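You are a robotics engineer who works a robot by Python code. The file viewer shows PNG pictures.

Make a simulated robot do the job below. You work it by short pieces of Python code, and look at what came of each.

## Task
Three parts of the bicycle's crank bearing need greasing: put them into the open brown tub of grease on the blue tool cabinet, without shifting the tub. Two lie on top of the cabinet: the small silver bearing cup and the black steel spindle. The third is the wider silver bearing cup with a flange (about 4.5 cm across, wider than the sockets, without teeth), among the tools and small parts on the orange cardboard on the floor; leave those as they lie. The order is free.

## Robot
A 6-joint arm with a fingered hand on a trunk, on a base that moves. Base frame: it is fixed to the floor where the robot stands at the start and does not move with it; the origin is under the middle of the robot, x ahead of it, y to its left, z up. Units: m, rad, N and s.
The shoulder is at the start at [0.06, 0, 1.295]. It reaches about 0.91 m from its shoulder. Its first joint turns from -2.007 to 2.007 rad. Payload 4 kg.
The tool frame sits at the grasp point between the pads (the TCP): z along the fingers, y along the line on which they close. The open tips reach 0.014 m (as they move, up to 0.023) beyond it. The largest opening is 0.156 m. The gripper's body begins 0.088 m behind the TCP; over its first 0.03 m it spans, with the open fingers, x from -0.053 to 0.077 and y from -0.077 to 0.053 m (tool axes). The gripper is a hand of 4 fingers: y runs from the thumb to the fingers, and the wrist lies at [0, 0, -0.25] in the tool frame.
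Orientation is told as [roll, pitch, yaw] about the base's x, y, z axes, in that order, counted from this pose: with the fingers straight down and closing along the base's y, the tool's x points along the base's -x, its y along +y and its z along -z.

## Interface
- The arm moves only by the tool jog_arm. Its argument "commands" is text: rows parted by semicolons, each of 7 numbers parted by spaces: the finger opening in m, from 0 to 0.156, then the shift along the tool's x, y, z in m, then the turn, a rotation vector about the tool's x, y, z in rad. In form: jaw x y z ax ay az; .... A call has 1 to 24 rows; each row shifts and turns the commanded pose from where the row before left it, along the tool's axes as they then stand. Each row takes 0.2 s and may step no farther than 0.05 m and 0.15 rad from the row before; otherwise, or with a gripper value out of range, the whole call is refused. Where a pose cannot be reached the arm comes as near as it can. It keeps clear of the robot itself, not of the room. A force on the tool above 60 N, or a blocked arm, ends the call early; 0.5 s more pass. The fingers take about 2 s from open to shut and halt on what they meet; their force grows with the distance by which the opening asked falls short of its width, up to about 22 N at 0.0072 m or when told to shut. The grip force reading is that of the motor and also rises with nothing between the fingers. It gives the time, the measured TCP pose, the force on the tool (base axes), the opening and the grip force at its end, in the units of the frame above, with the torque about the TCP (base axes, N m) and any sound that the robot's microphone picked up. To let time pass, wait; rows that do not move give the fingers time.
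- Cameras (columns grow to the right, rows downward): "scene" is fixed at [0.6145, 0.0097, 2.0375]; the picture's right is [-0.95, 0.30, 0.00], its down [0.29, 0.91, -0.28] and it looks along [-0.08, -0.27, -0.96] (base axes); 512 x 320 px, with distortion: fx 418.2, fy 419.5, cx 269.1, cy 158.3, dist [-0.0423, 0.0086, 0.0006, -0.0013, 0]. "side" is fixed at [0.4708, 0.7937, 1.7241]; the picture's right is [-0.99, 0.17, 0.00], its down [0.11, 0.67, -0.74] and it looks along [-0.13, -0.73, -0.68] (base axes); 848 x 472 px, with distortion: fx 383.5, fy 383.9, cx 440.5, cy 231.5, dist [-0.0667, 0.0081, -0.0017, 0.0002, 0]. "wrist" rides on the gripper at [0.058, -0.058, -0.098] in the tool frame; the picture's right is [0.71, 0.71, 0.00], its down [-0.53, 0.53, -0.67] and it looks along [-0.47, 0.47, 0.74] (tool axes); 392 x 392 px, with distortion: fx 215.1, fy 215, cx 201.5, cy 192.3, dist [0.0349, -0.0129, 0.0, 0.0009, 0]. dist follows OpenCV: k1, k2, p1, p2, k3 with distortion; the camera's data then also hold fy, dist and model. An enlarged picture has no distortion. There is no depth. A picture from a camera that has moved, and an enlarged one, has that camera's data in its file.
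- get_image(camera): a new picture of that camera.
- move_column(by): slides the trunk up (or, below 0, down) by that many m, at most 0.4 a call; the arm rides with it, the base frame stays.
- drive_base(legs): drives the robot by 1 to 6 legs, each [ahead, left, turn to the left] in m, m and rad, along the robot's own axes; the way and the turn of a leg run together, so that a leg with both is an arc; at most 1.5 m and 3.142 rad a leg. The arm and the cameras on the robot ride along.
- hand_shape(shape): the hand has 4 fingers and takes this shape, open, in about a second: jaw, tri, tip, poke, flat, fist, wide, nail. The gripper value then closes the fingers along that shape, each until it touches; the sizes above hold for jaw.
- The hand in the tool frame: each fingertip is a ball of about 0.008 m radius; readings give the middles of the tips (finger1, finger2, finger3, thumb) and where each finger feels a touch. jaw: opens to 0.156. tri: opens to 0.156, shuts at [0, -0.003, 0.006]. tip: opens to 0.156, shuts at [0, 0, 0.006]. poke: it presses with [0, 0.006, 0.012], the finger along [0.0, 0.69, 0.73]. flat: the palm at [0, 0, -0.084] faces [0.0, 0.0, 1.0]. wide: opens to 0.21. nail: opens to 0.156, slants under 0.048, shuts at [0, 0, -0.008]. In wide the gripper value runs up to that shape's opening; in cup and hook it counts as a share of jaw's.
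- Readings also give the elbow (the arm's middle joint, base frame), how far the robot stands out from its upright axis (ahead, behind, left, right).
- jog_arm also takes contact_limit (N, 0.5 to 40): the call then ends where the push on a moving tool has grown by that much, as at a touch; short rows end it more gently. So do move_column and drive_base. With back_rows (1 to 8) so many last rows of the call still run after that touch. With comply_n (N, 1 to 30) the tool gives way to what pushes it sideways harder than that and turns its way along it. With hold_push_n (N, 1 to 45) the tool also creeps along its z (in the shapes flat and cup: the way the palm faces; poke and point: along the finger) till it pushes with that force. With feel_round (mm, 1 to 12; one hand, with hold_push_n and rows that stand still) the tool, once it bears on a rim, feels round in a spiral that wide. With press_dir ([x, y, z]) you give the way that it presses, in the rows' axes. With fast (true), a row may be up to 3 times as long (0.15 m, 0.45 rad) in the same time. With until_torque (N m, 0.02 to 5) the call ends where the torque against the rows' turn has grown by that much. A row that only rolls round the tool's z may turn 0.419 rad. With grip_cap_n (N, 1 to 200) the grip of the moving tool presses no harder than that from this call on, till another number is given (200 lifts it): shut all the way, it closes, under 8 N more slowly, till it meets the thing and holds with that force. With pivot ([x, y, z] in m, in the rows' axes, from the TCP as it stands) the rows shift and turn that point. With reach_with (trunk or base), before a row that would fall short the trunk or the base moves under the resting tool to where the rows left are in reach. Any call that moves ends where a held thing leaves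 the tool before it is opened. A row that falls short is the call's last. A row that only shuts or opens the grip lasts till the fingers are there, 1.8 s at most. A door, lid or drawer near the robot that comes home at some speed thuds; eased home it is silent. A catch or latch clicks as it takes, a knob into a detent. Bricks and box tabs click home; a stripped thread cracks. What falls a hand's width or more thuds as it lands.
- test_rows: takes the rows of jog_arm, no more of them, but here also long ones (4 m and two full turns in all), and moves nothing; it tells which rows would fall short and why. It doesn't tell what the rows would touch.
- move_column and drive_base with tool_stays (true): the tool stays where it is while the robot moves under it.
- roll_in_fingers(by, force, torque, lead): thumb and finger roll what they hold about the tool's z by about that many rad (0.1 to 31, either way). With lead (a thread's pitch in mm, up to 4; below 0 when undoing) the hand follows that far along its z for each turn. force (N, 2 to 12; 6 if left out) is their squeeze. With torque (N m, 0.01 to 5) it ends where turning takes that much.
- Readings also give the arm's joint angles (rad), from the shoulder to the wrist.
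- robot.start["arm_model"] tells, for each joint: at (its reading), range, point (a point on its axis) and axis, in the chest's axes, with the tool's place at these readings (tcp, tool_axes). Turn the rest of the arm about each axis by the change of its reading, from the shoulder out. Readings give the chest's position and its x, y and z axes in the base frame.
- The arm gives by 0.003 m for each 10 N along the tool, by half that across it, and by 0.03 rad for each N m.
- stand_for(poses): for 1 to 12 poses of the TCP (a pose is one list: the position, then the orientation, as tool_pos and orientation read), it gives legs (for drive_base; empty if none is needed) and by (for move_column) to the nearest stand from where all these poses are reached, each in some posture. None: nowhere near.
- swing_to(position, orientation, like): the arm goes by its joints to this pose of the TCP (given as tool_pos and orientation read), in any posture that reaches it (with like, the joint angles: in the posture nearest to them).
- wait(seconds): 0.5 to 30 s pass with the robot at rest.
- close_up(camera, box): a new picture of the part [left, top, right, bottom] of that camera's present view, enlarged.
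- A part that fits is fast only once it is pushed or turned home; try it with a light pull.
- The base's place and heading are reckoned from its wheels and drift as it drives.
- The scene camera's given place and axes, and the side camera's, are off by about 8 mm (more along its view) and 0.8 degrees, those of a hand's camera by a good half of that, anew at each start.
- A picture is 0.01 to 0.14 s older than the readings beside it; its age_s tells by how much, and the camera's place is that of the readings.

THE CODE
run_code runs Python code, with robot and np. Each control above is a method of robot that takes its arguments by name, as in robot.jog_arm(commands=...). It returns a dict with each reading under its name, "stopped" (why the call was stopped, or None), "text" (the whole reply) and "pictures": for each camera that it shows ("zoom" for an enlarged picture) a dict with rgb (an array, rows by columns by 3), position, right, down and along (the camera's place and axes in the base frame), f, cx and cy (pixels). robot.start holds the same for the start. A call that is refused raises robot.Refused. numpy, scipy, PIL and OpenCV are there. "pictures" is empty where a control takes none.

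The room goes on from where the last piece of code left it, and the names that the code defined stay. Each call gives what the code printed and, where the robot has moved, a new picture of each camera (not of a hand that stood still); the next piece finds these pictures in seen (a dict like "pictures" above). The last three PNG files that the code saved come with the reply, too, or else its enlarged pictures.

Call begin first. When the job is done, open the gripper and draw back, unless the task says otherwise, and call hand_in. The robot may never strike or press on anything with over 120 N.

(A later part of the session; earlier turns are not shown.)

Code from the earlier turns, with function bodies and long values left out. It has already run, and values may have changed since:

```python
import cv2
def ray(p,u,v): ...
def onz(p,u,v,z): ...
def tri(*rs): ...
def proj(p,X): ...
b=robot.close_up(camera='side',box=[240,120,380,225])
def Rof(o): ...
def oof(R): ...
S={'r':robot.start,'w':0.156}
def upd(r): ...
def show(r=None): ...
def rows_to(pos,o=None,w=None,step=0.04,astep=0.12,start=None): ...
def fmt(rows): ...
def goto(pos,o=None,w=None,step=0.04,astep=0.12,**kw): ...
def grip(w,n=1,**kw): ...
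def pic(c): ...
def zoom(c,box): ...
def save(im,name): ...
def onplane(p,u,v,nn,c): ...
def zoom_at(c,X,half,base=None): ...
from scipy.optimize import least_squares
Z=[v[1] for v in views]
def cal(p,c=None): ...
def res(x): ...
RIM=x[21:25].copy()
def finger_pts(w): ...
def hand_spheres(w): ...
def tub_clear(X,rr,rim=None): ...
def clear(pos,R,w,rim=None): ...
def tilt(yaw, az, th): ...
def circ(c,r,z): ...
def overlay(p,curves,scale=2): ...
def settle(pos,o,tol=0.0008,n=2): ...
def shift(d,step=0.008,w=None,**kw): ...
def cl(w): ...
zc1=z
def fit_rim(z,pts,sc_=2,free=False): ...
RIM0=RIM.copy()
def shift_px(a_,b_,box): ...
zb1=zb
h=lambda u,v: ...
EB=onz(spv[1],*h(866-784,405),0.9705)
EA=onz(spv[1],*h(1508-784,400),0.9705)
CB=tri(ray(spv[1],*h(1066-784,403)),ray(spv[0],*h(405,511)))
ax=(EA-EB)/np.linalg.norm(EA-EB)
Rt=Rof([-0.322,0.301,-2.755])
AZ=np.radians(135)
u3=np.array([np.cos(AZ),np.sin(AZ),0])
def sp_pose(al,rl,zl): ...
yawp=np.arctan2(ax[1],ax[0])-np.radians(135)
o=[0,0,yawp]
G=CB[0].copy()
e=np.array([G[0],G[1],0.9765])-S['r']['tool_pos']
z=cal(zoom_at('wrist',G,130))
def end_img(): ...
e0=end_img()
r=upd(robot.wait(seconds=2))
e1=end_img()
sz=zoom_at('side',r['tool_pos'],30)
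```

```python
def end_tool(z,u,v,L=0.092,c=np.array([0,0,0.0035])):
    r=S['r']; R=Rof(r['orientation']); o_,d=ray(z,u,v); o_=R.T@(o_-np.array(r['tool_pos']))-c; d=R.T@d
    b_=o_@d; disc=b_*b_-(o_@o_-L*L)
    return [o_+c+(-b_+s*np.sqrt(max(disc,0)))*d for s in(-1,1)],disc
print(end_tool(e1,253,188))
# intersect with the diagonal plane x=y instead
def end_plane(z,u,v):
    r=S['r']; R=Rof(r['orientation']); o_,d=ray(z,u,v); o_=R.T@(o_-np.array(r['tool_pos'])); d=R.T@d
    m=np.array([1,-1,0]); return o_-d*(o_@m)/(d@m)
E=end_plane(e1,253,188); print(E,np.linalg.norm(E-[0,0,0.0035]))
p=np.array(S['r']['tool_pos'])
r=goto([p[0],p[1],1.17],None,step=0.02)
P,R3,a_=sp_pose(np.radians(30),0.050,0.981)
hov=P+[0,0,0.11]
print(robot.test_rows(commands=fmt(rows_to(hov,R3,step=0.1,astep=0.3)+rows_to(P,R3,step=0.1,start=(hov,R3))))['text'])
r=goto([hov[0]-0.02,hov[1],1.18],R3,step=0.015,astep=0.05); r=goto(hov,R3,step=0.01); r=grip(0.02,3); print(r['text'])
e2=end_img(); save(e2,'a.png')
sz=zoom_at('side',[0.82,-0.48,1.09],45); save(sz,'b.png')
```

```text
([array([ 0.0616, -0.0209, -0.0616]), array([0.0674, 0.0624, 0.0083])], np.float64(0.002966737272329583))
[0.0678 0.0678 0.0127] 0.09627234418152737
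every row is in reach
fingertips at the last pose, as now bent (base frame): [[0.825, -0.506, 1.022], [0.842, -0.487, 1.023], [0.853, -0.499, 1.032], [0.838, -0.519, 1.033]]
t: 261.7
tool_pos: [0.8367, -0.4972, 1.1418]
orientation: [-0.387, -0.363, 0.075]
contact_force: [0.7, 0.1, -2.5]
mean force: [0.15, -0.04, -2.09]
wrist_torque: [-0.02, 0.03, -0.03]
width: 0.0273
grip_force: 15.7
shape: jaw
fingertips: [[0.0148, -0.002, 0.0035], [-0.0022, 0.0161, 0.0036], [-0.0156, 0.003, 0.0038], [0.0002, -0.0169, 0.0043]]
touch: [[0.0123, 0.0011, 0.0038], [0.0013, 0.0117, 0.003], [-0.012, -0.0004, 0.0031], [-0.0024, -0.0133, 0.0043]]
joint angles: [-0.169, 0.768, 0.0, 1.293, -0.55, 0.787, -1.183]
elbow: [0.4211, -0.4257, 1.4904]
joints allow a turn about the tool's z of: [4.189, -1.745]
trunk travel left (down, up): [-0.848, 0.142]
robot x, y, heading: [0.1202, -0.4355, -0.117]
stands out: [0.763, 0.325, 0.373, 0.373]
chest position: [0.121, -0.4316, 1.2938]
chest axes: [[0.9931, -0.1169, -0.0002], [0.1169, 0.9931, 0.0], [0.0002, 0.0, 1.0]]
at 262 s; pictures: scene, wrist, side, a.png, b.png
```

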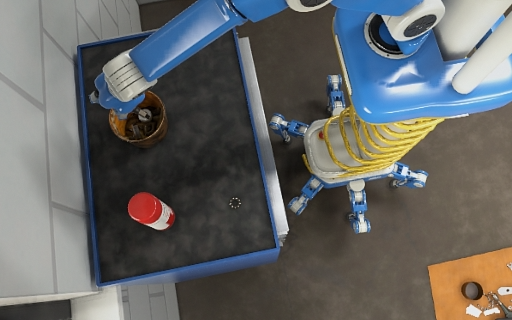

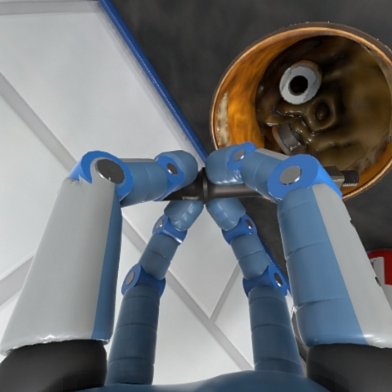

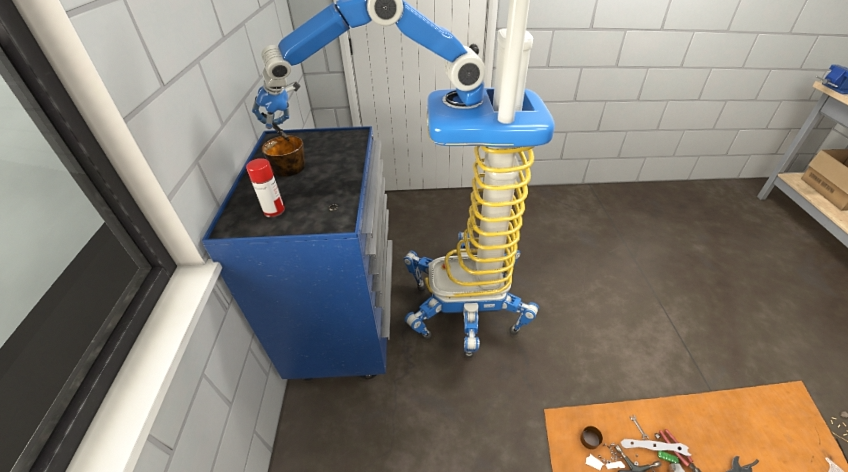

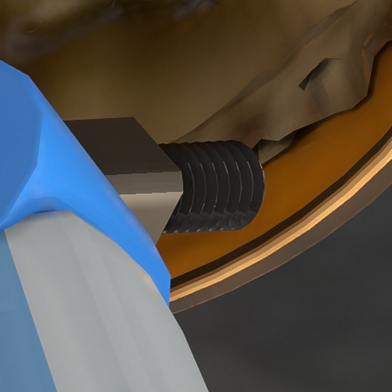

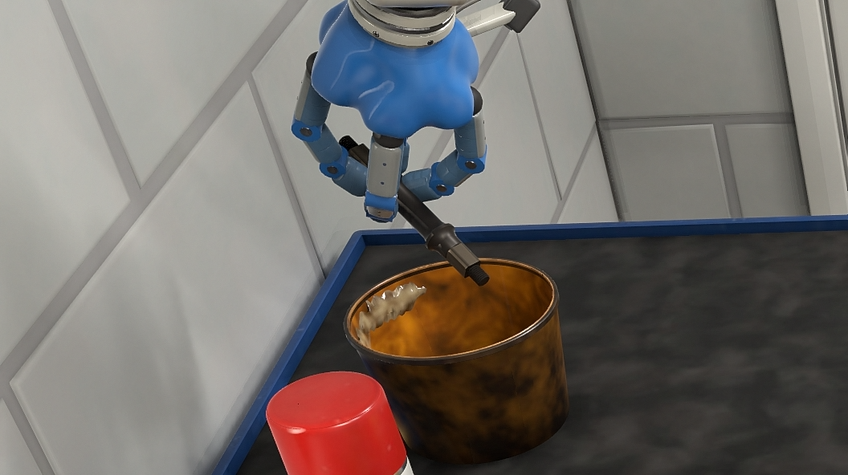

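```python
r=S['r']; R=Rof(r['orientation']); p=np.array(r['tool_pos'])
sol,_=end_tool(e2,252,186); E=sol[1]; C=np.array([0,0,0.0035]); U=C-(E-C)/np.linalg.norm(E-C)*0.042
print(E,U)
# local correction of the side camera from the rim
rp=[(345,320),(557,296),(450,261),(450,357),(385,280),(520,267),(390,355),(525,335)]
def res(x):
    q=dict(sz); q['cx']=sz['cx']+x[0]; q['cy']=sz['cy']+x[1]
    return [np.hypot(*(onz(q,u,v,RIM[2])[:2]-RIM[:2]))-RIM[3] for u,v in rp]
f=least_squares(res,[0,0.]); print(f.x,np.std(f.fun)); SOFF=f.x/sz['f']
def sidecal(z):
    q=dict(z); q['cx']=z['cx']+SOFF[0]*z['f']; q['cy']=z['cy']+SOFF[1]*z['f']; return q
q=sidecal(sz)
print('lower end tri',tri(ray(q,483,280),ray(e2,252,186)),'model',p+R@E, 'upper px',proj(q,p+R@U))
def report(p,R):
    L=p+R@E; Uw=p+R@U
    print('tcp',p,'low r %.4f z %.4f | up r %.4f z %.4f | clear %.1f open %.1f'%(np.hypot(*(L[:2]-RIM[:2])),L[2],np.hypot(*(Uw[:2]-RIM[:2])),Uw[2],clear(p,R,0.028)*1000,clear(p,R,0.044)*1000),'lat',np.cross(u3,L-RIM[:3])[2].round(4),np.cross(u3,Uw-RIM[:3])[2].round(4))
for dz in (0,-0.05,-0.08,-0.09,-0.095,-0.10,-0.105,-0.11):
    report(p+[0,0,dz],R)
```

```text
[0.067  0.0629 0.0076] [-0.0306 -0.0287  0.0016]
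[-0.3035 15.7453] 0.001995924344635897
lower end tri (array([ 0.7822, -0.4454,  1.0888]), [0.0010687405198352943, 0.0010687405198353025]) model [ 0.781  -0.4459  1.0892] upper px [[343.7697 137.43  ]]
tcp [ 0.8367 -0.4972  1.1418] low r 0.0507 z 1.0892 | up r 0.0622 z 1.1614 | clear 79.3 open 75.7 lat 0.0019 -0.0026
tcp [ 0.8367 -0.4972  1.0918] low r 0.0507 z 1.0392 | up r 0.0622 z 1.1114 | clear 38.2 open 38.0 lat 0.0019 -0.0026
tcp [ 0.8367 -0.4972  1.0618] low r 0.0507 z 1.0092 | up r 0.0622 z 1.0814 | clear 16.0 open 12.2 lat 0.0019 -0.0026
tcp [ 0.8367 -0.4972  1.0518] low r 0.0507 z 0.9992 | up r 0.0622 z 1.0714 | clear 12.7 open 6.9 lat 0.0019 -0.0026
tcp [ 0.8367 -0.4972  1.0468] low r 0.0507 z 0.9942 | up r 0.0622 z 1.0664 | clear 11.4 open 5.8 lat 0.0019 -0.0026
tcp [ 0.8367 -0.4972  1.0418] low r 0.0507 z 0.9892 | up r 0.0622 z 1.0614 | clear 10.1 open 4.8 lat 0.0019 -0.0026
tcp [ 0.8367 -0.4972  1.0368] low r 0.0507 z 0.9842 | up r 0.0622 z 1.0564 | clear 8.5 open 3.7 lat 0.0019 -0.0026
tcp [ 0.8367 -0.4972  1.0318] low r 0.0507 z 0.9792 | up r 0.0622 z 1.0514 | clear 7.5 open 2.5 lat 0.0019 -0.0026
at 262 s; pictures: none, as the robot has not moved
```

```python
v3=np.cross([0,0,1],u3)
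for al in (28,30):
  Rr=tilt(0.0,AZ+np.pi,np.radians(al))
  for rl in (0.051,0.052,0.053):
    for zl in (0.984,0.980):
        pp=np.array([RIM[0],RIM[1],zl])+rl*u3+0.002*v3-Rr@E; print(al,end=' '); report(pp,Rr)
PT=np.array([RIM[0],RIM[1],0.981])+0.0525*u3+0.002*v3-R@E
e=PT+[0,0,0.035]-p
r=shift(e,0.006,contact_limit=2); r=grip(0.02,3); print(r['stopped'],r['mean force'],r.get('touch')); report(np.array(r['tool_pos']),Rof(r['orientation']))
save(zoom_at('side',[0.82,-0.48,1.06],40),'b.png')
z=cal(zoom('wrist',[172,40,392,260])); 
save(overlay(z,[(circ(RIM,RIM[3],RIM[2]),(0,255,0))]),'a.png')
```

```text
28 tcp [ 0.8376 -0.4984  1.0339] low r 0.0510 z 0.9840 | up r 0.0643 z 1.0521 | clear 5.9 open 1.1 lat 0.002 -0.0023
28 tcp [ 0.8376 -0.4984  1.0299] low r 0.0510 z 0.9800 | up r 0.0643 z 1.0481 | clear 5.4 open 0.2 lat 0.002 -0.0023
28 tcp [ 0.8369 -0.4977  1.0339] low r 0.0520 z 0.9840 | up r 0.0633 z 1.0521 | clear 6.7 open 1.9 lat 0.002 -0.0023
28 tcp [ 0.8369 -0.4977  1.0299] low r 0.0520 z 0.9800 | up r 0.0633 z 1.0481 | clear 6.3 open 1.0 lat 0.002 -0.0023
28 tcp [ 0.8362 -0.497   1.0339] low r 0.0530 z 0.9840 | up r 0.0623 z 1.0521 | clear 7.6 open 2.7 lat 0.002 -0.0023
28 tcp [ 0.8362 -0.497   1.0299] low r 0.0530 z 0.9800 | up r 0.0623 z 1.0481 | clear 7.1 open 1.9 lat 0.002 -0.0023
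30 tcp [ 0.8363 -0.4971  1.0366] low r 0.0510 z 0.9840 | up r 0.0619 z 1.0561 | clear 8.7 open 3.9 lat 0.002 -0.0023
30 tcp [ 0.8363 -0.4971  1.0326] low r 0.0510 z 0.9800 | up r 0.0619 z 1.0521 | clear 7.9 open 3.0 lat 0.002 -0.0023
30 tcp [ 0.8356 -0.4964  1.0366] low r 0.0520 z 0.9840 | up r 0.0609 z 1.0561 | clear 9.1 open 4.8 lat 0.002 -0.0023
30 tcp [ 0.8356 -0.4964  1.0326] low r 0.0520 z 0.9800 | up r 0.0609 z 1.0521 | clear 7.9 open 3.8 lat 0.002 -0.0023
30 tcp [ 0.8349 -0.4957  1.0366] low r 0.0530 z 0.9840 | up r 0.0599 z 1.0561 | clear 8.5 open 5.6 lat 0.002 -0.0023
30 tcp [ 0.8349 -0.4957  1.0326] low r 0.0530 z 0.9800 | up r 0.0599 z 1.0521 | clear 7.3 open 4.6 lat 0.002 -0.0023
None [-0.15, 0.0, -2.19] [[0.0116, 0.001, 0.0043], [0.0016, 0.0111, 0.0028], [-0.0115, 0.0003, 0.002], [-0.003, -0.013, 0.0048]]
tcp [ 0.8344 -0.4964  1.0689] low r 0.0529 z 1.0163 | up r 0.0600 z 1.0885 | clear 22.0 open 19.0 lat 0.003 -0.0016
at 266 s; pictures: scene, wrist, side, b.png, a.png
```

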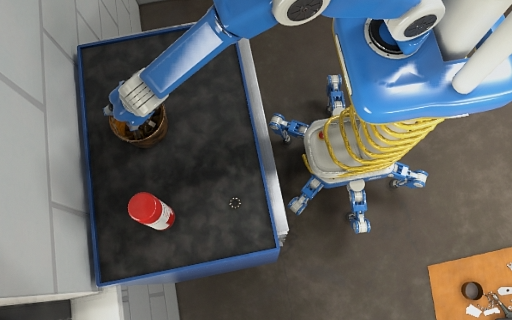

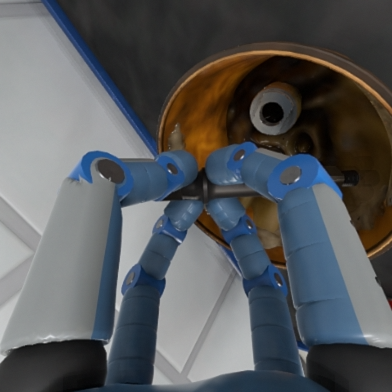

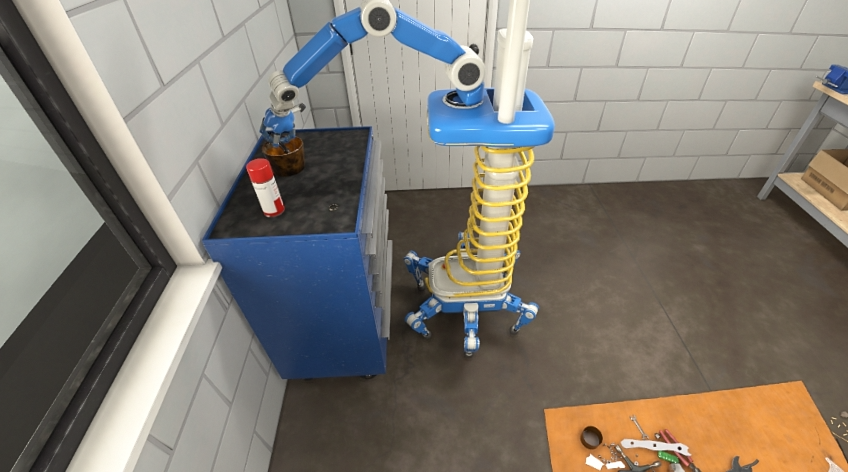

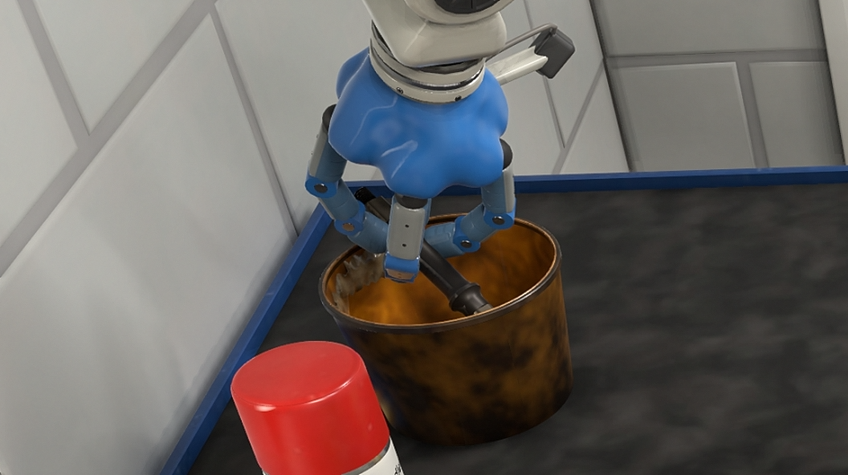

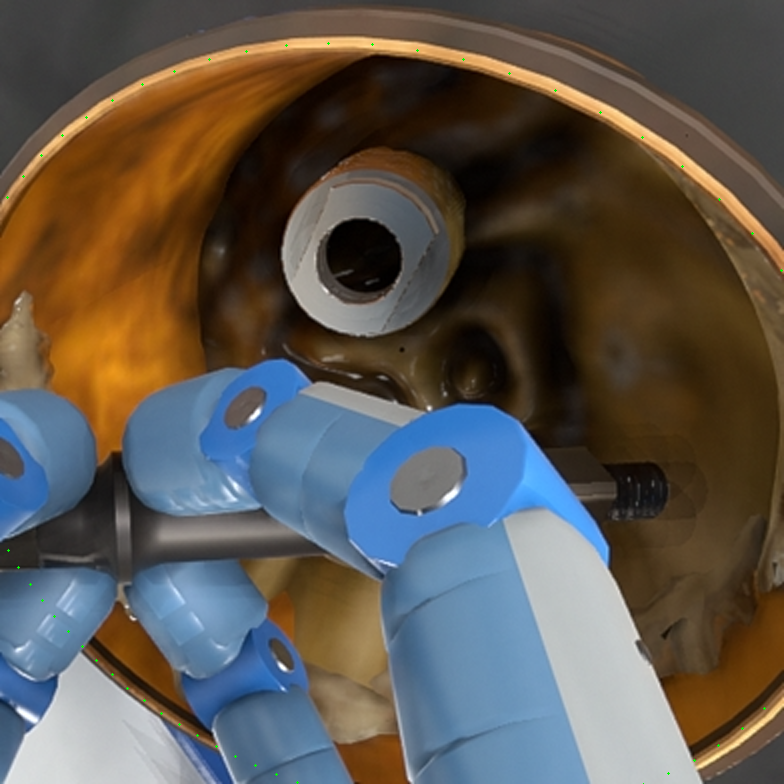

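```python
ims=[]
for i in range(10):
    r=shift([0,0,-0.004],0.002,contact_limit=2); st=r['stopped']
    r=grip(0.02,4); tq=np.array(r['wrist_torque'])
    print(r['mean force'],tq,np.round(np.abs(np.array(r['touch'],dtype=float)).max(),3),end=' '); report(np.array(r['tool_pos']),Rof(r['orientation']))
    ims.append(cv2.resize(end_img()['rgb'],(260,260)))
    if st or r['mean force'][2]>-1.3 or r['tool_pos'][2]<1.0355: break
while len(ims)%5: ims.append(np.zeros_like(ims[0]))
save(np.vstack([np.hstack(ims[i:i+5]) for i in range(0,len(ims),5)]),'a.png')
save(zoom_at('side',[0.82,-0.48,1.06],40),'b.png')
```

```text
[0.17, 0.14, -2.32] [-0.06 -0.06 -0.03] 0.014 tcp [ 0.8357 -0.498   1.0654] low r 0.0509 z 1.0128 | up r 0.0620 z 1.0850 | clear 18.3 open 15.1 lat 0.0032 -0.0014
[0.0, -0.1, -2.34] [-0.03 -0.02  0.  ] 0.013 tcp [ 0.8347 -0.4973  1.0599] low r 0.0521 z 1.0073 | up r 0.0608 z 1.0795 | clear 16.5 open 12.1 lat 0.0034 -0.0011
[0.1, -0.24, -2.15] [ 0.   -0.03 -0.03] 0.014 tcp [ 0.8346 -0.4967  1.0572] low r 0.0526 z 1.0046 | up r 0.0603 z 1.0768 | clear 16.1 open 11.1 lat 0.0031 -0.0015
[0.06, -0.04, -2.43] [-0.04 -0.06  0.01] 0.013 tcp [ 0.8345 -0.4954  1.0541] low r 0.0535 z 1.0015 | up r 0.0594 z 1.0737 | clear 15.4 open 10.2 lat 0.0022 -0.0023
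[0.35, -0.25, -1.94] [-0.02 -0.04 -0.02] 0.013 tcp [ 0.8342 -0.4961  1.0498] low r 0.0533 z 0.9972 | up r 0.0596 z 1.0694 | clear 13.4 open 9.0 lat 0.0028 -0.0016
STOPPED stopped in row 2: the force on the tool changed by as much as was asked; the commanded pose now lies on the row's line, as far along as the tool got
[0.16, -0.3, -1.28] [0.04 0.   0.  ] 0.013 tcp [ 0.8346 -0.4953  1.0464] low r 0.0536 z 0.9940 | up r 0.0594 z 1.0659 | clear 11.1 open 8.2 lat 0.002 -0.0024
at 280 s; pictures: scene, wrist, side, a.png, b.png
```

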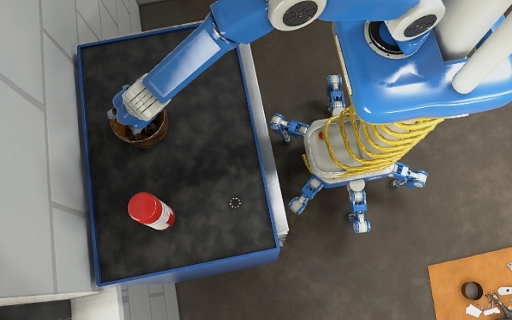

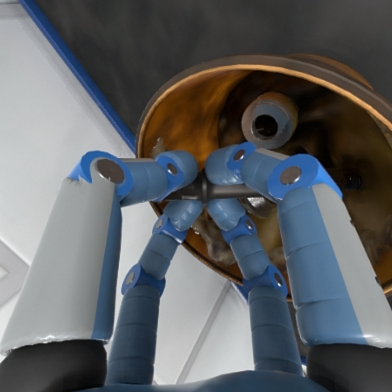

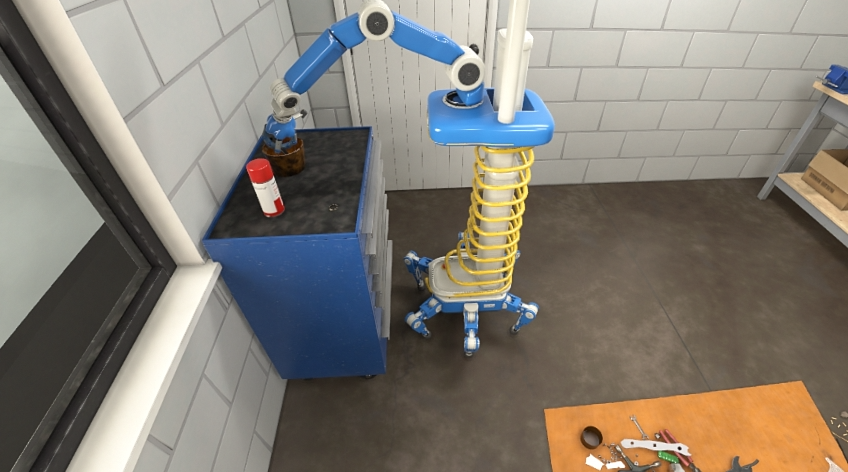

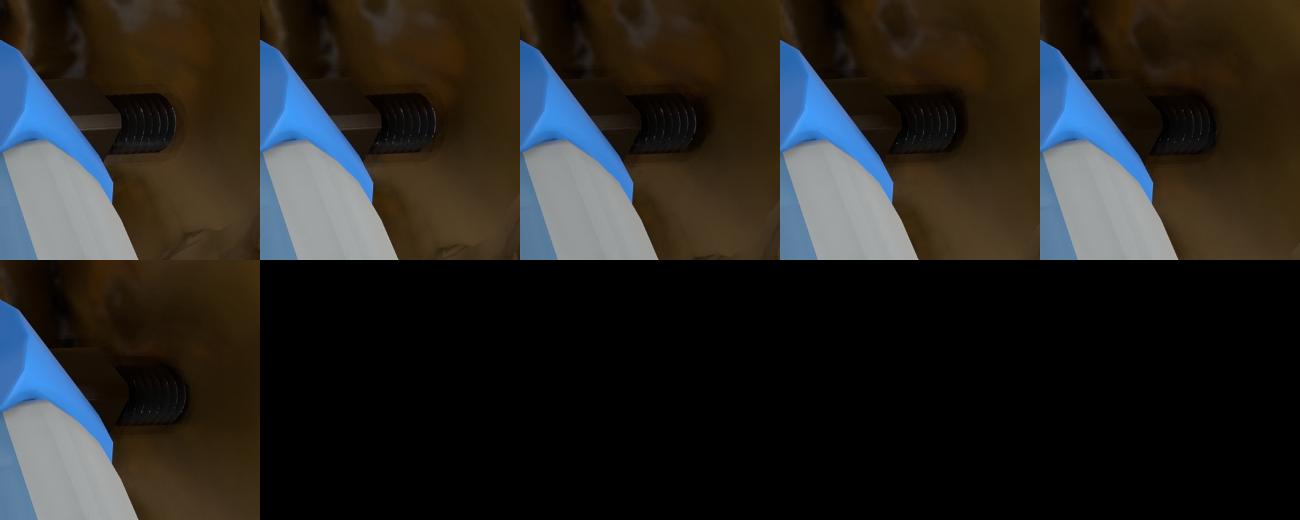

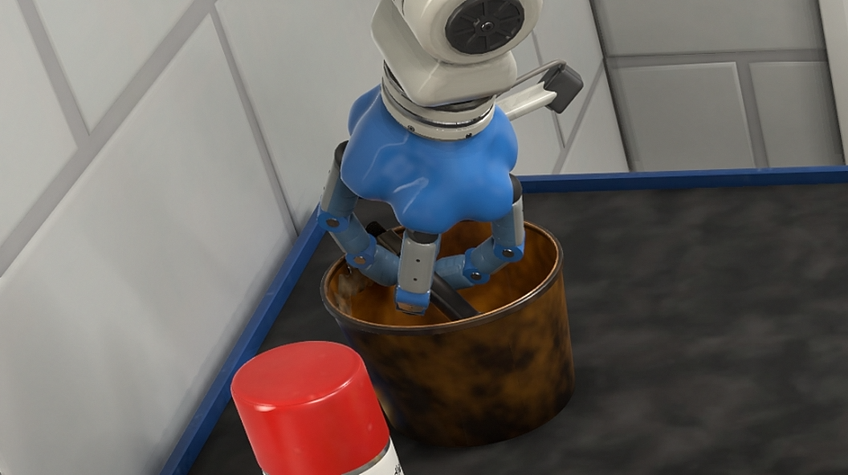

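```python
r=shift([0,0,0.02],0.004); r=grip(0.02,3); print(r['mean force'],r['width'])
now=zoom('side',[240,120,380,225])
print('tub shift px',shift_px(b['pictures']['zoom']['rgb'],now['rgb'],(300,175,415,262)))
from scipy.optimize import brentq
def onwall(z,u,v,rim):
    o_,d=ray(z,u,v)
    g=lambda s:np.hypot(*((o_+s*d)[:2]-rim[:2]))-(0.0595+((o_+s*d)[2]-0.96)*0.0075/0.092)
    s0=(rim[2]-o_[2])/d[2]; X=o_+d*brentq(g,s0,1.0)
    return round(np.degrees(np.arctan2(X[1]-rim[1],X[0]-rim[0]))),round(X[2],3)
print([onwall(zb1,*h(u,v),RIM) for u,v in [(160,463),(185,465),(188,541),(240,528),(275,543),(330,535),(390,545),(460,528),(520,495),(560,450),(590,370),(588,290),(585,215)]])
print([onwall(zc1,*h(u,v),RIM0) for u,v in [(680,368),(655,385),(672,440),(680,335),(622,290),(605,255),(540,200),(470,165),(390,155),(290,185),(225,255),(197,380),(180,520)]])
# plane-sweep stereo of the grease from the first three views
Zc=[cal(z) for z in Z]
gs=np.arange(-0.064,0.0641,0.001); XX,YY=np.meshgrid(gs,gs)
zs=np.arange(0.962,1.035,0.001); cost=[]
for zz in zs:
    Pts=np.stack([XX.ravel()+RIM0[0],YY.ravel()+RIM0[1],np.full(XX.size,zz)],1); I=[]
    for z in Zc:
        uv=proj(z,Pts).reshape(*XX.shape,2).astype(np.float32)
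        I.append(cv2.remap(z['rgb'].astype(np.float32),uv[...,0],uv[...,1],cv2.INTER_LINEAR))
    c_=np.minimum(np.abs(np.stack(I)-np.median(I,0)).sum((0,3)),120)
    cost.append(cv2.GaussianBlur(c_,(0,0),3))
HM=zs[np.argmin(cost,0)]
for az in range(-180,180,15):
    print(az,[float(HM[int(round(64+r_*np.sin(np.radians(az)))),int(round(64+r_*np.cos(np.radians(az))))].round(3)) for r_ in (10,20,30,40,45,50,55)])
save(Zc[0],'a.png')
```

```text
[-0.12, -0.13, -2.06] 0.0275
tub shift px (array([2.5533, 0.8821], dtype=float32), 0.994288036462273)
[(175, np.float64(1.015)), (-180, np.float64(1.0)), (-167, np.float64(1.022)), (-157, np.float64(0.994)), (-146, np.float64(0.988)), (-131, np.float64(0.966)), (-113, np.float64(0.965)), (-90, np.float64(0.959)), (-69, np.float64(0.959)), (-50, np.float64(0.959)), (-23, np.float64(0.959)), (2, np.float64(0.966)), (26, np.float64(1.014))]
[(-171, np.float64(1.024)), (-178, np.float64(1.006)), (174, np.float64(1.021)), (-163, np.float64(1.027)), (-157, np.float64(0.989)), (-148, np.float64(0.987)), (-131, np.float64(0.961)), (-110, np.float64(0.942)), (-87, np.float64(0.932)), (-56, np.float64(0.945)), (-29, np.float64(0.951)), (6, np.float64(0.962)), (30, np.float64(1.011))]
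-180 [0.98, 0.981, 0.976, 0.978, 0.986, 1.009, 1.009]
-165 [0.98, 0.98, 0.977, 0.983, 0.984, 0.986, 0.992]
-150 [0.98, 0.977, 0.981, 0.978, 0.976, 0.978, 0.987]
-135 [0.979, 0.977, 0.979, 0.976, 0.979, 0.979, 0.977]
-120 [0.978, 0.977, 0.974, 0.979, 0.979, 0.976, 0.975]
-105 [0.977, 0.976, 0.972, 0.976, 0.974, 0.967, 0.969]
-90 [0.978, 0.978, 0.974, 0.973, 0.972, 0.971, 0.97]
-75 [0.978, 0.977, 0.977, 0.971, 0.969, 0.968, 0.968]
-60 [0.979, 0.975, 0.976, 0.975, 0.971, 0.967, 1.008]
-45 [0.98, 0.977, 0.974, 0.974, 0.972, 0.971, 1.005]
-30 [0.98, 0.979, 0.975, 0.973, 0.972, 0.971, 1.001]
-15 [0.98, 0.979, 0.978, 0.977, 0.976, 0.974, 1.028]
0 [0.979, 0.979, 0.979, 0.975, 0.976, 0.977, 0.977]
15 [0.979, 0.979, 0.977, 0.98, 0.98, 0.98, 0.982]
30 [0.979, 0.981, 0.979, 0.983, 0.986, 0.987, 0.996]
45 [0.98, 0.982, 0.982, 0.982, 0.983, 0.989, 1.012]
60 [0.98, 0.981, 0.984, 0.986, 0.989, 0.995, 1.003]
75 [0.981, 0.981, 0.984, 0.986, 0.987, 0.995, 1.005]
90 [0.983, 0.983, 0.985, 0.989, 0.991, 0.999, 1.004]
105 [0.983, 0.984, 0.986, 0.99, 0.993, 0.995, 1.008]
120 [0.983, 0.985, 0.988, 0.988, 0.993, 0.997, 0.999]
135 [0.982, 0.984, 0.988, 0.984, 0.986, 0.999, 1.008]
150 [0.981, 0.983, 0.988, 0.986, 0.989, 1.003, 1.013]
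165 [0.98, 0.981, 0.982, 0.984, 0.985, 0.998, 1.002]
at 282 s; pictures: scene, wrist, side, a.png
```

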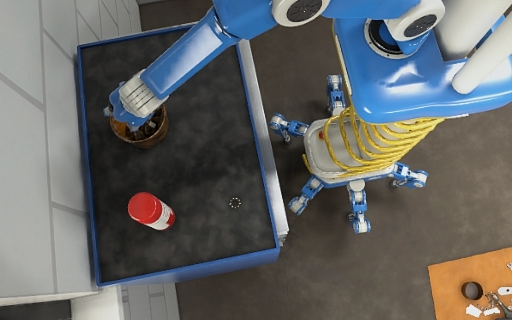

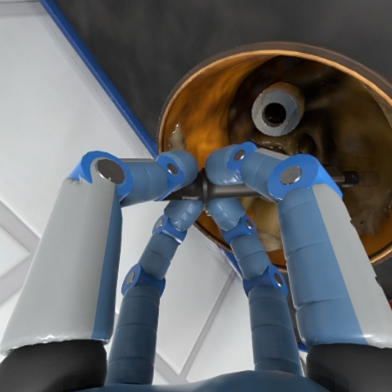

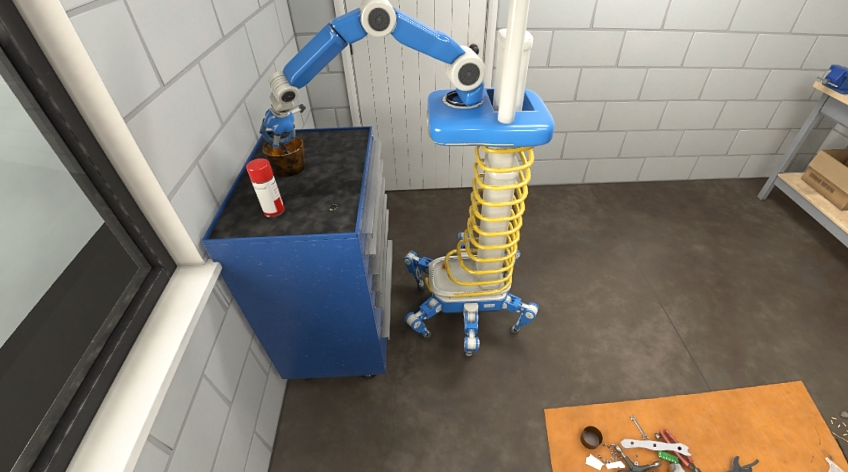

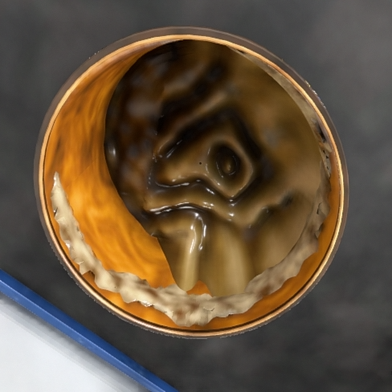

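```python
r=shift([0,0,0.085],0.008); r=grip(0.02,2); show()
t1=cal(zoom('wrist',[190,0,392,202]))
def pose_for(azd,al,rl,zl,lat=0.0):
    az=np.radians(azd); u=np.array([np.cos(az),np.sin(az),0]); v=np.cross([0,0,1],u)
    Rr=tilt(az-np.radians(135),az+np.pi,np.radians(al))
    return np.array([RIM[0],RIM[1],zl])+rl*u+lat*v-Rr@E,Rr
rows=[];st=None
for azd in (155,175,195,210,222):
    pp,Rr=pose_for(azd,30,0.052,1.10,0.002); rows+=rows_to(pp,Rr,step=1,astep=1,start=st); st=(pp,Rr)
rows+=rows_to(pp-[0,0,0.12],Rr,step=1,astep=1,start=st)
print(robot.test_rows(commands=fmt(rows))['text'])
save(overlay(t1,[(circ(RIM,RIM[3],RIM[2]),(0,255,0))]),'a.png')
```

```text
{'t': 286.1, 'stopped': None, 'tool_pos': [0.833, -0.4962, 1.1507], 'orientation': [-0.387, -0.363, 0.075], 'contact_force': [-0.2, 0.0, -1.2], 'wrist_torque': [-0.05, -0.04, -0.02], 'width': 0.0275, 'grip_force': 15.9}
would fall short: row 4, 5, 6 (row 4: joint 6 at its end (1 is at the shoulder); short by 0.005 m and 0.227 rad; another posture of the arm reaches the last pose; with reach_with the robot looks for a place from which the rows are in reach)
fingertips at the last pose, as now bent (base frame): [[0.839, -0.477, 1.026], [0.823, -0.459, 1.026], [0.834, -0.448, 1.035], [0.853, -0.464, 1.036]]
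at 286 s; pictures: scene, wrist, side, a.png
```

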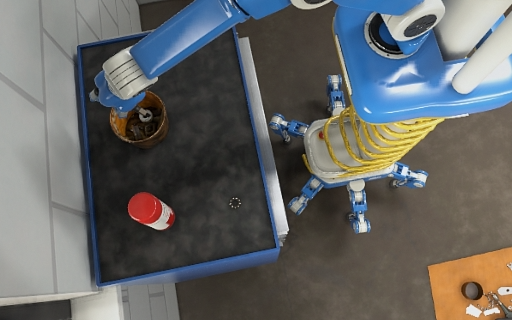

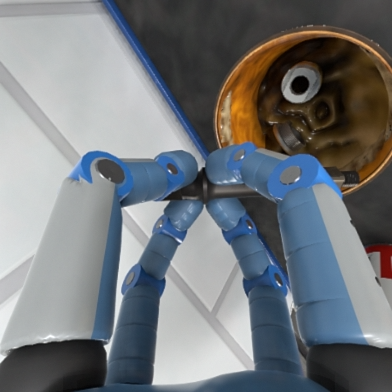

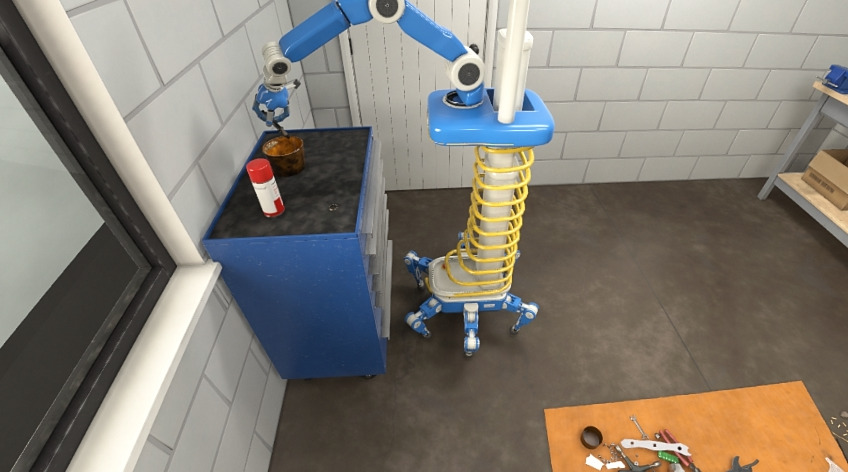

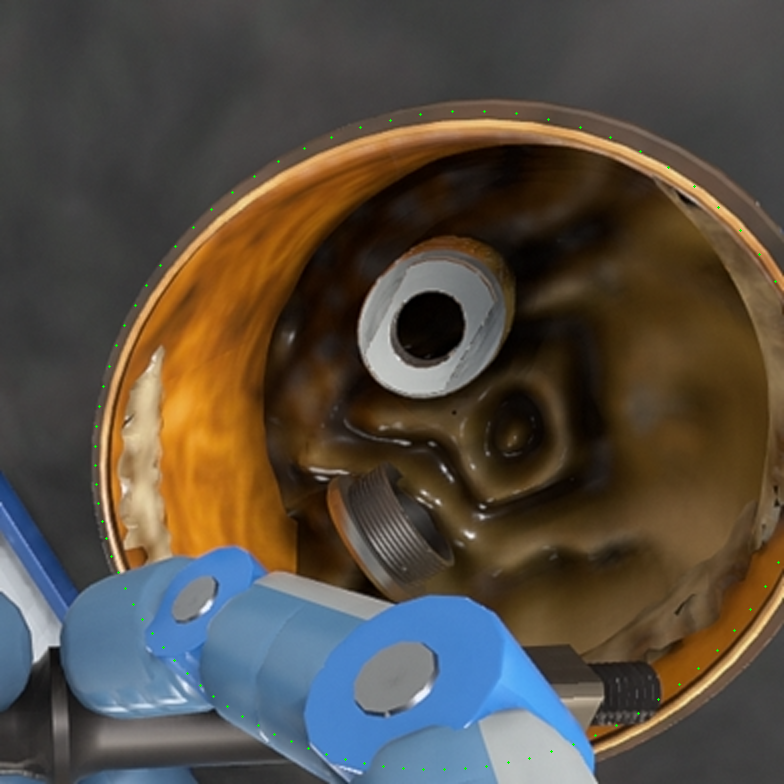

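```python
r=goto([0.80,-0.495,1.17],[0,0,0.0],step=0.015,astep=0.05)
r=goto([0.70,-0.49,1.14],[0,0,0.0],step=0.02)
for yw in (-1.5,-3.0,np.radians(222-135-360)):
    r=goto([0.70,-0.49,1.14],[0,0,yw],astep=0.1); print(r['joint angles'],r['width'],r['stopped'])
pp,R4=pose_for(222,30,0.052,1.10,0.002)
rows=rows_to(pp+[0,0,0.02],R4,step=0.05,astep=0.2)+rows_to(pp-[0,0,0.12],R4,step=0.05,start=(pp+[0,0,0.02],R4))
tr=robot.test_rows(commands=fmt(rows))['text']; print(tr)
if 'every row' in tr:
    r=goto([0.76,-0.48,1.18],None,step=0.02)
    r=goto(pp+[0,0,0.02],R4,step=0.015,astep=0.05); r=goto(pp,R4,step=0.01); r=grip(0.02,3); print(r['text'])
    t2=cal(zoom('wrist',[172,0,392,220])); e3=end_img()
    save(overlay(t2,[(circ(RIM,RIM[3],RIM[2]),(0,255,0))]),'a.png'); save(e3,'c.png')
    sz=sidecal(zoom_at('side',[0.82,-0.48,1.09],45)); save(sz,'b.png')
```

```text
[-0.019, 0.572, 0.0, 1.517, 0.007, 1.054, -0.176] 0.0275 None
[-0.021, 0.579, 0.0, 1.51, -0.005, 1.056, 1.335] 0.0275 None
[-0.009, 0.574, 0.0, 1.527, 0.017, 1.033, 3.012] 0.0275 None
every row is in reach
fingertips at the last pose, as now bent (base frame): [[0.839, -0.478, 1.024], [0.821, -0.46, 1.025], [0.833, -0.45, 1.034], [0.851, -0.465, 1.034]]
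t: 307.9
tool_pos: [0.8365, -0.4619, 1.1538]
orientation: [-0.384, -0.364, 1.591]
contact_force: [-0.7, 0.3, -3.0]
mean force: [-0.04, -0.04, -2.23]
wrist_torque: [0.0, -0.04, 0.01]
width: 0.0275
grip_force: 16.4
shape: jaw
fingertips: [[0.0146, -0.0013, 0.0035], [-0.0018, 0.0168, 0.0024], [-0.0156, 0.003, 0.0038], [0.0007, -0.0159, 0.0034]]
touch: [[0.0117, 0.0012, 0.0031], [0.0018, 0.012, 0.0029], [-0.0123, 0.0002, 0.0028], [-0.0028, -0.013, 0.0018]]
joint angles: [0.072, 0.773, 0.0, 1.246, 0.552, 0.871, 2.695]
elbow: [0.4188, -0.4855, 1.4884]
joints allow a turn about the tool's z of: [0.175, -5.585]
trunk travel left (down, up): [-0.848, 0.142]
robot x, y, heading: [0.1202, -0.4355, -0.117]
stands out: [0.764, 0.325, 0.373, 0.373]
chest position: [0.1217, -0.4319, 1.2937]
chest axes: [[0.9931, -0.1169, -0.0001], [0.1169, 0.9931, -0.0001], [0.0001, 0.0001, 1.0]]
at 308 s; pictures: scene, wrist, side, a.png, c.png, b.png
```

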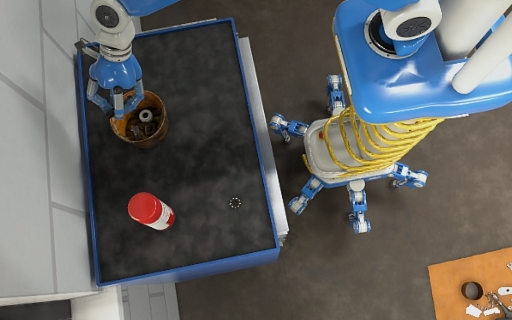

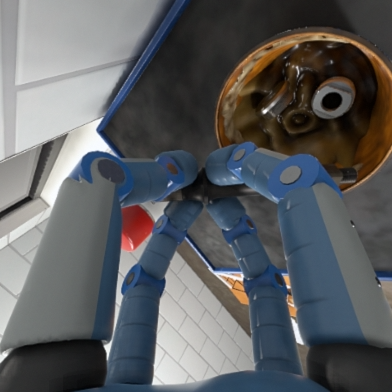

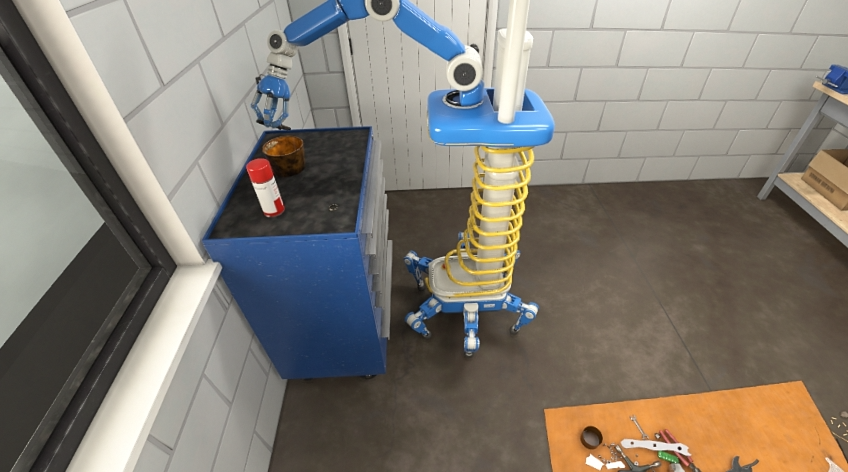

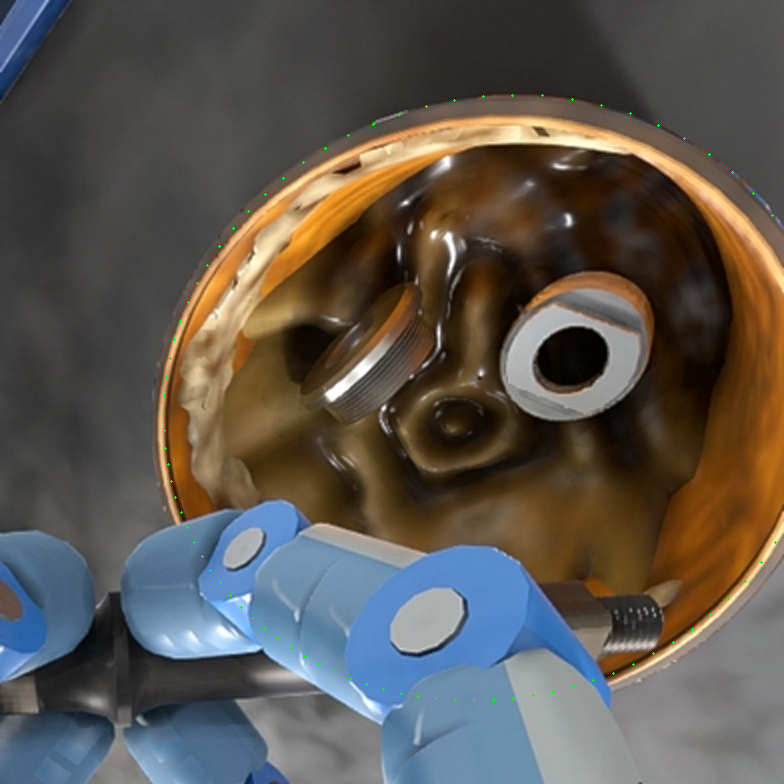

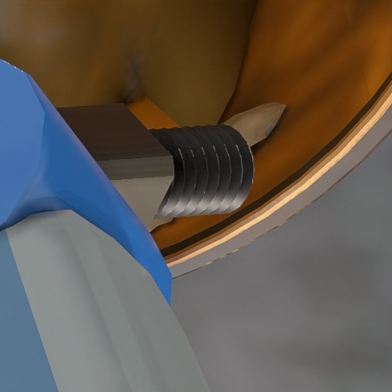

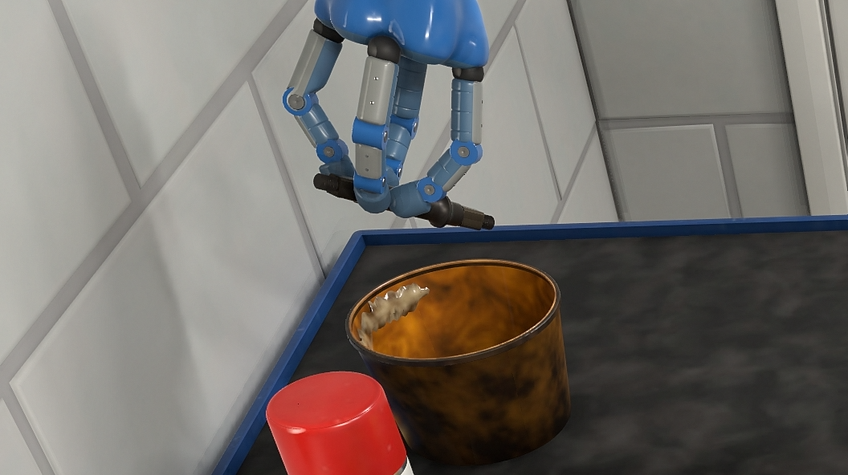

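```python
pts2=[(520,122),(400,138),(300,188),(215,280),(168,390),(174,490),(620,140),(700,184),(775,258),(625,677),(700,637),(770,575)]
pts1=[(490,126),(380,140),(280,180),(190,256),(125,370),(105,470),(120,560),(600,138),(700,186),(775,256),(620,741),(700,694),(775,612)]
print(RIM,fit_rim(t2,pts2),fit_rim(t2,pts2,free=True),fit_rim(t1,pts1),fit_rim(t1,pts1,free=True))
RIM[:2]=fit_rim(t2,pts2)[0]
r=S['r']; R=Rof(r['orientation']); p=np.array(r['tool_pos'])
sol,_=end_tool(e3,241,169); E=sol[1]; U=C-(E-C)/np.linalg.norm(E-C)*0.042; print(E,U)
print('side proj low, up, collar',proj(sz,np.array([p+R@E,p+R@U,p+R@C])))
AZ=np.radians(222); u3=np.array([np.cos(AZ),np.sin(AZ),0]); v3=np.cross([0,0,1],u3)
report(p,R)
sc_c=onz(t2,*h(571,358),0.9915)-RIM[:3]; print('small',sc_c,sc_c@u3,sc_c@v3)
for uv,zz in [((408,285),0.997),((305,392),0.997),((360,355),1.017),((348,420),0.997),((432,340),0.997)]:
    X=onz(t2,*h(*uv),zz)-RIM[:3]; print(uv,X,round(X@u3,4),round(X@v3,4))
```

```text
[ 0.8182 -0.4803  1.0523  0.0689] (array([ 0.8144, -0.4783]), np.float64(0.0005726119926210007)) (array([ 0.8144, -0.4783,  1.0524]), np.float64(0.0005724287312031812)) (array([ 0.8167, -0.4767]), np.float64(0.0002543367440460311)) (array([ 0.8166, -0.4767,  1.0529]), np.float64(0.0002306808611561905))
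[0.0681 0.0615 0.0102] [-0.0311 -0.0281  0.0005]
side proj low, up, collar [[489.5144 218.5794]
 [316.4133 176.3375]
 [374.1756 190.4332]]
tcp [ 0.8365 -0.4619  1.1538] low r 0.0475 z 1.0992 | up r 0.0639 z 1.1743 | clear 88.5 open 85.2 lat 0.0071 0.0005
small [-0.0058 -0.0231 -0.0608] 0.019755887995781096 0.013300871157616084
(408, 285) [ 0.0363 -0.0024 -0.0553] -0.0253 0.0261
(305, 392) [ 0.0305  0.0381 -0.0553] -0.0482 -0.0079
(360, 355) [ 0.0305  0.0103 -0.0353] -0.0296 0.0128
(348, 420) [ 0.0157  0.0324 -0.0553] -0.0333 -0.0136
(432, 340) [ 0.0204  0.0003 -0.0553] -0.0153 0.0134
at 308 s; pictures: none, as the robot has not moved
```

```python
PT=np.array([RIM[0],RIM[1],1.02])+0.0515*u3+0.001*v3-R@E
report(PT,R); report(PT-[0,0,0.037],R)
e=PT-p
r=shift([e[0],e[1],-0.02],0.006); r=shift([0,0,e[2]+0.02],0.006,contact_limit=2); r=grip(0.02,3); print(r['stopped'],r['mean force']); report(np.array(r['tool_pos']),Rof(r['orientation']))
t3=cal(zoom('wrist',[112,20,392,300])); e3=end_img()
save(overlay(t3,[(circ(RIM,RIM[3],RIM[2]),(0,255,0))]),'a.png'); save(e3,'c.png')
save(zoom_at('side',[0.82,-0.48,1.06],40),'b.png')
```

```text
tcp [ 0.829  -0.4604  1.0746] low r 0.0515 z 1.0200 | up r 0.0596 z 1.0951 | clear 24.8 open 22.8 lat 0.001 -0.0056
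tcp [ 0.829  -0.4604  1.0376] low r 0.0515 z 0.9830 | up r 0.0596 z 1.0581 | clear 7.2 open 4.4 lat 0.001 -0.0056
None [-0.07, 0.17, -2.43]
tcp [ 0.8289 -0.4624  1.0743] low r 0.0529 z 1.0197 | up r 0.0580 z 1.0948 | clear 25.9 open 23.6 lat 0.0023 -0.0042
at 313 s; pictures: scene, wrist, side, a.png, c.png, b.png
```

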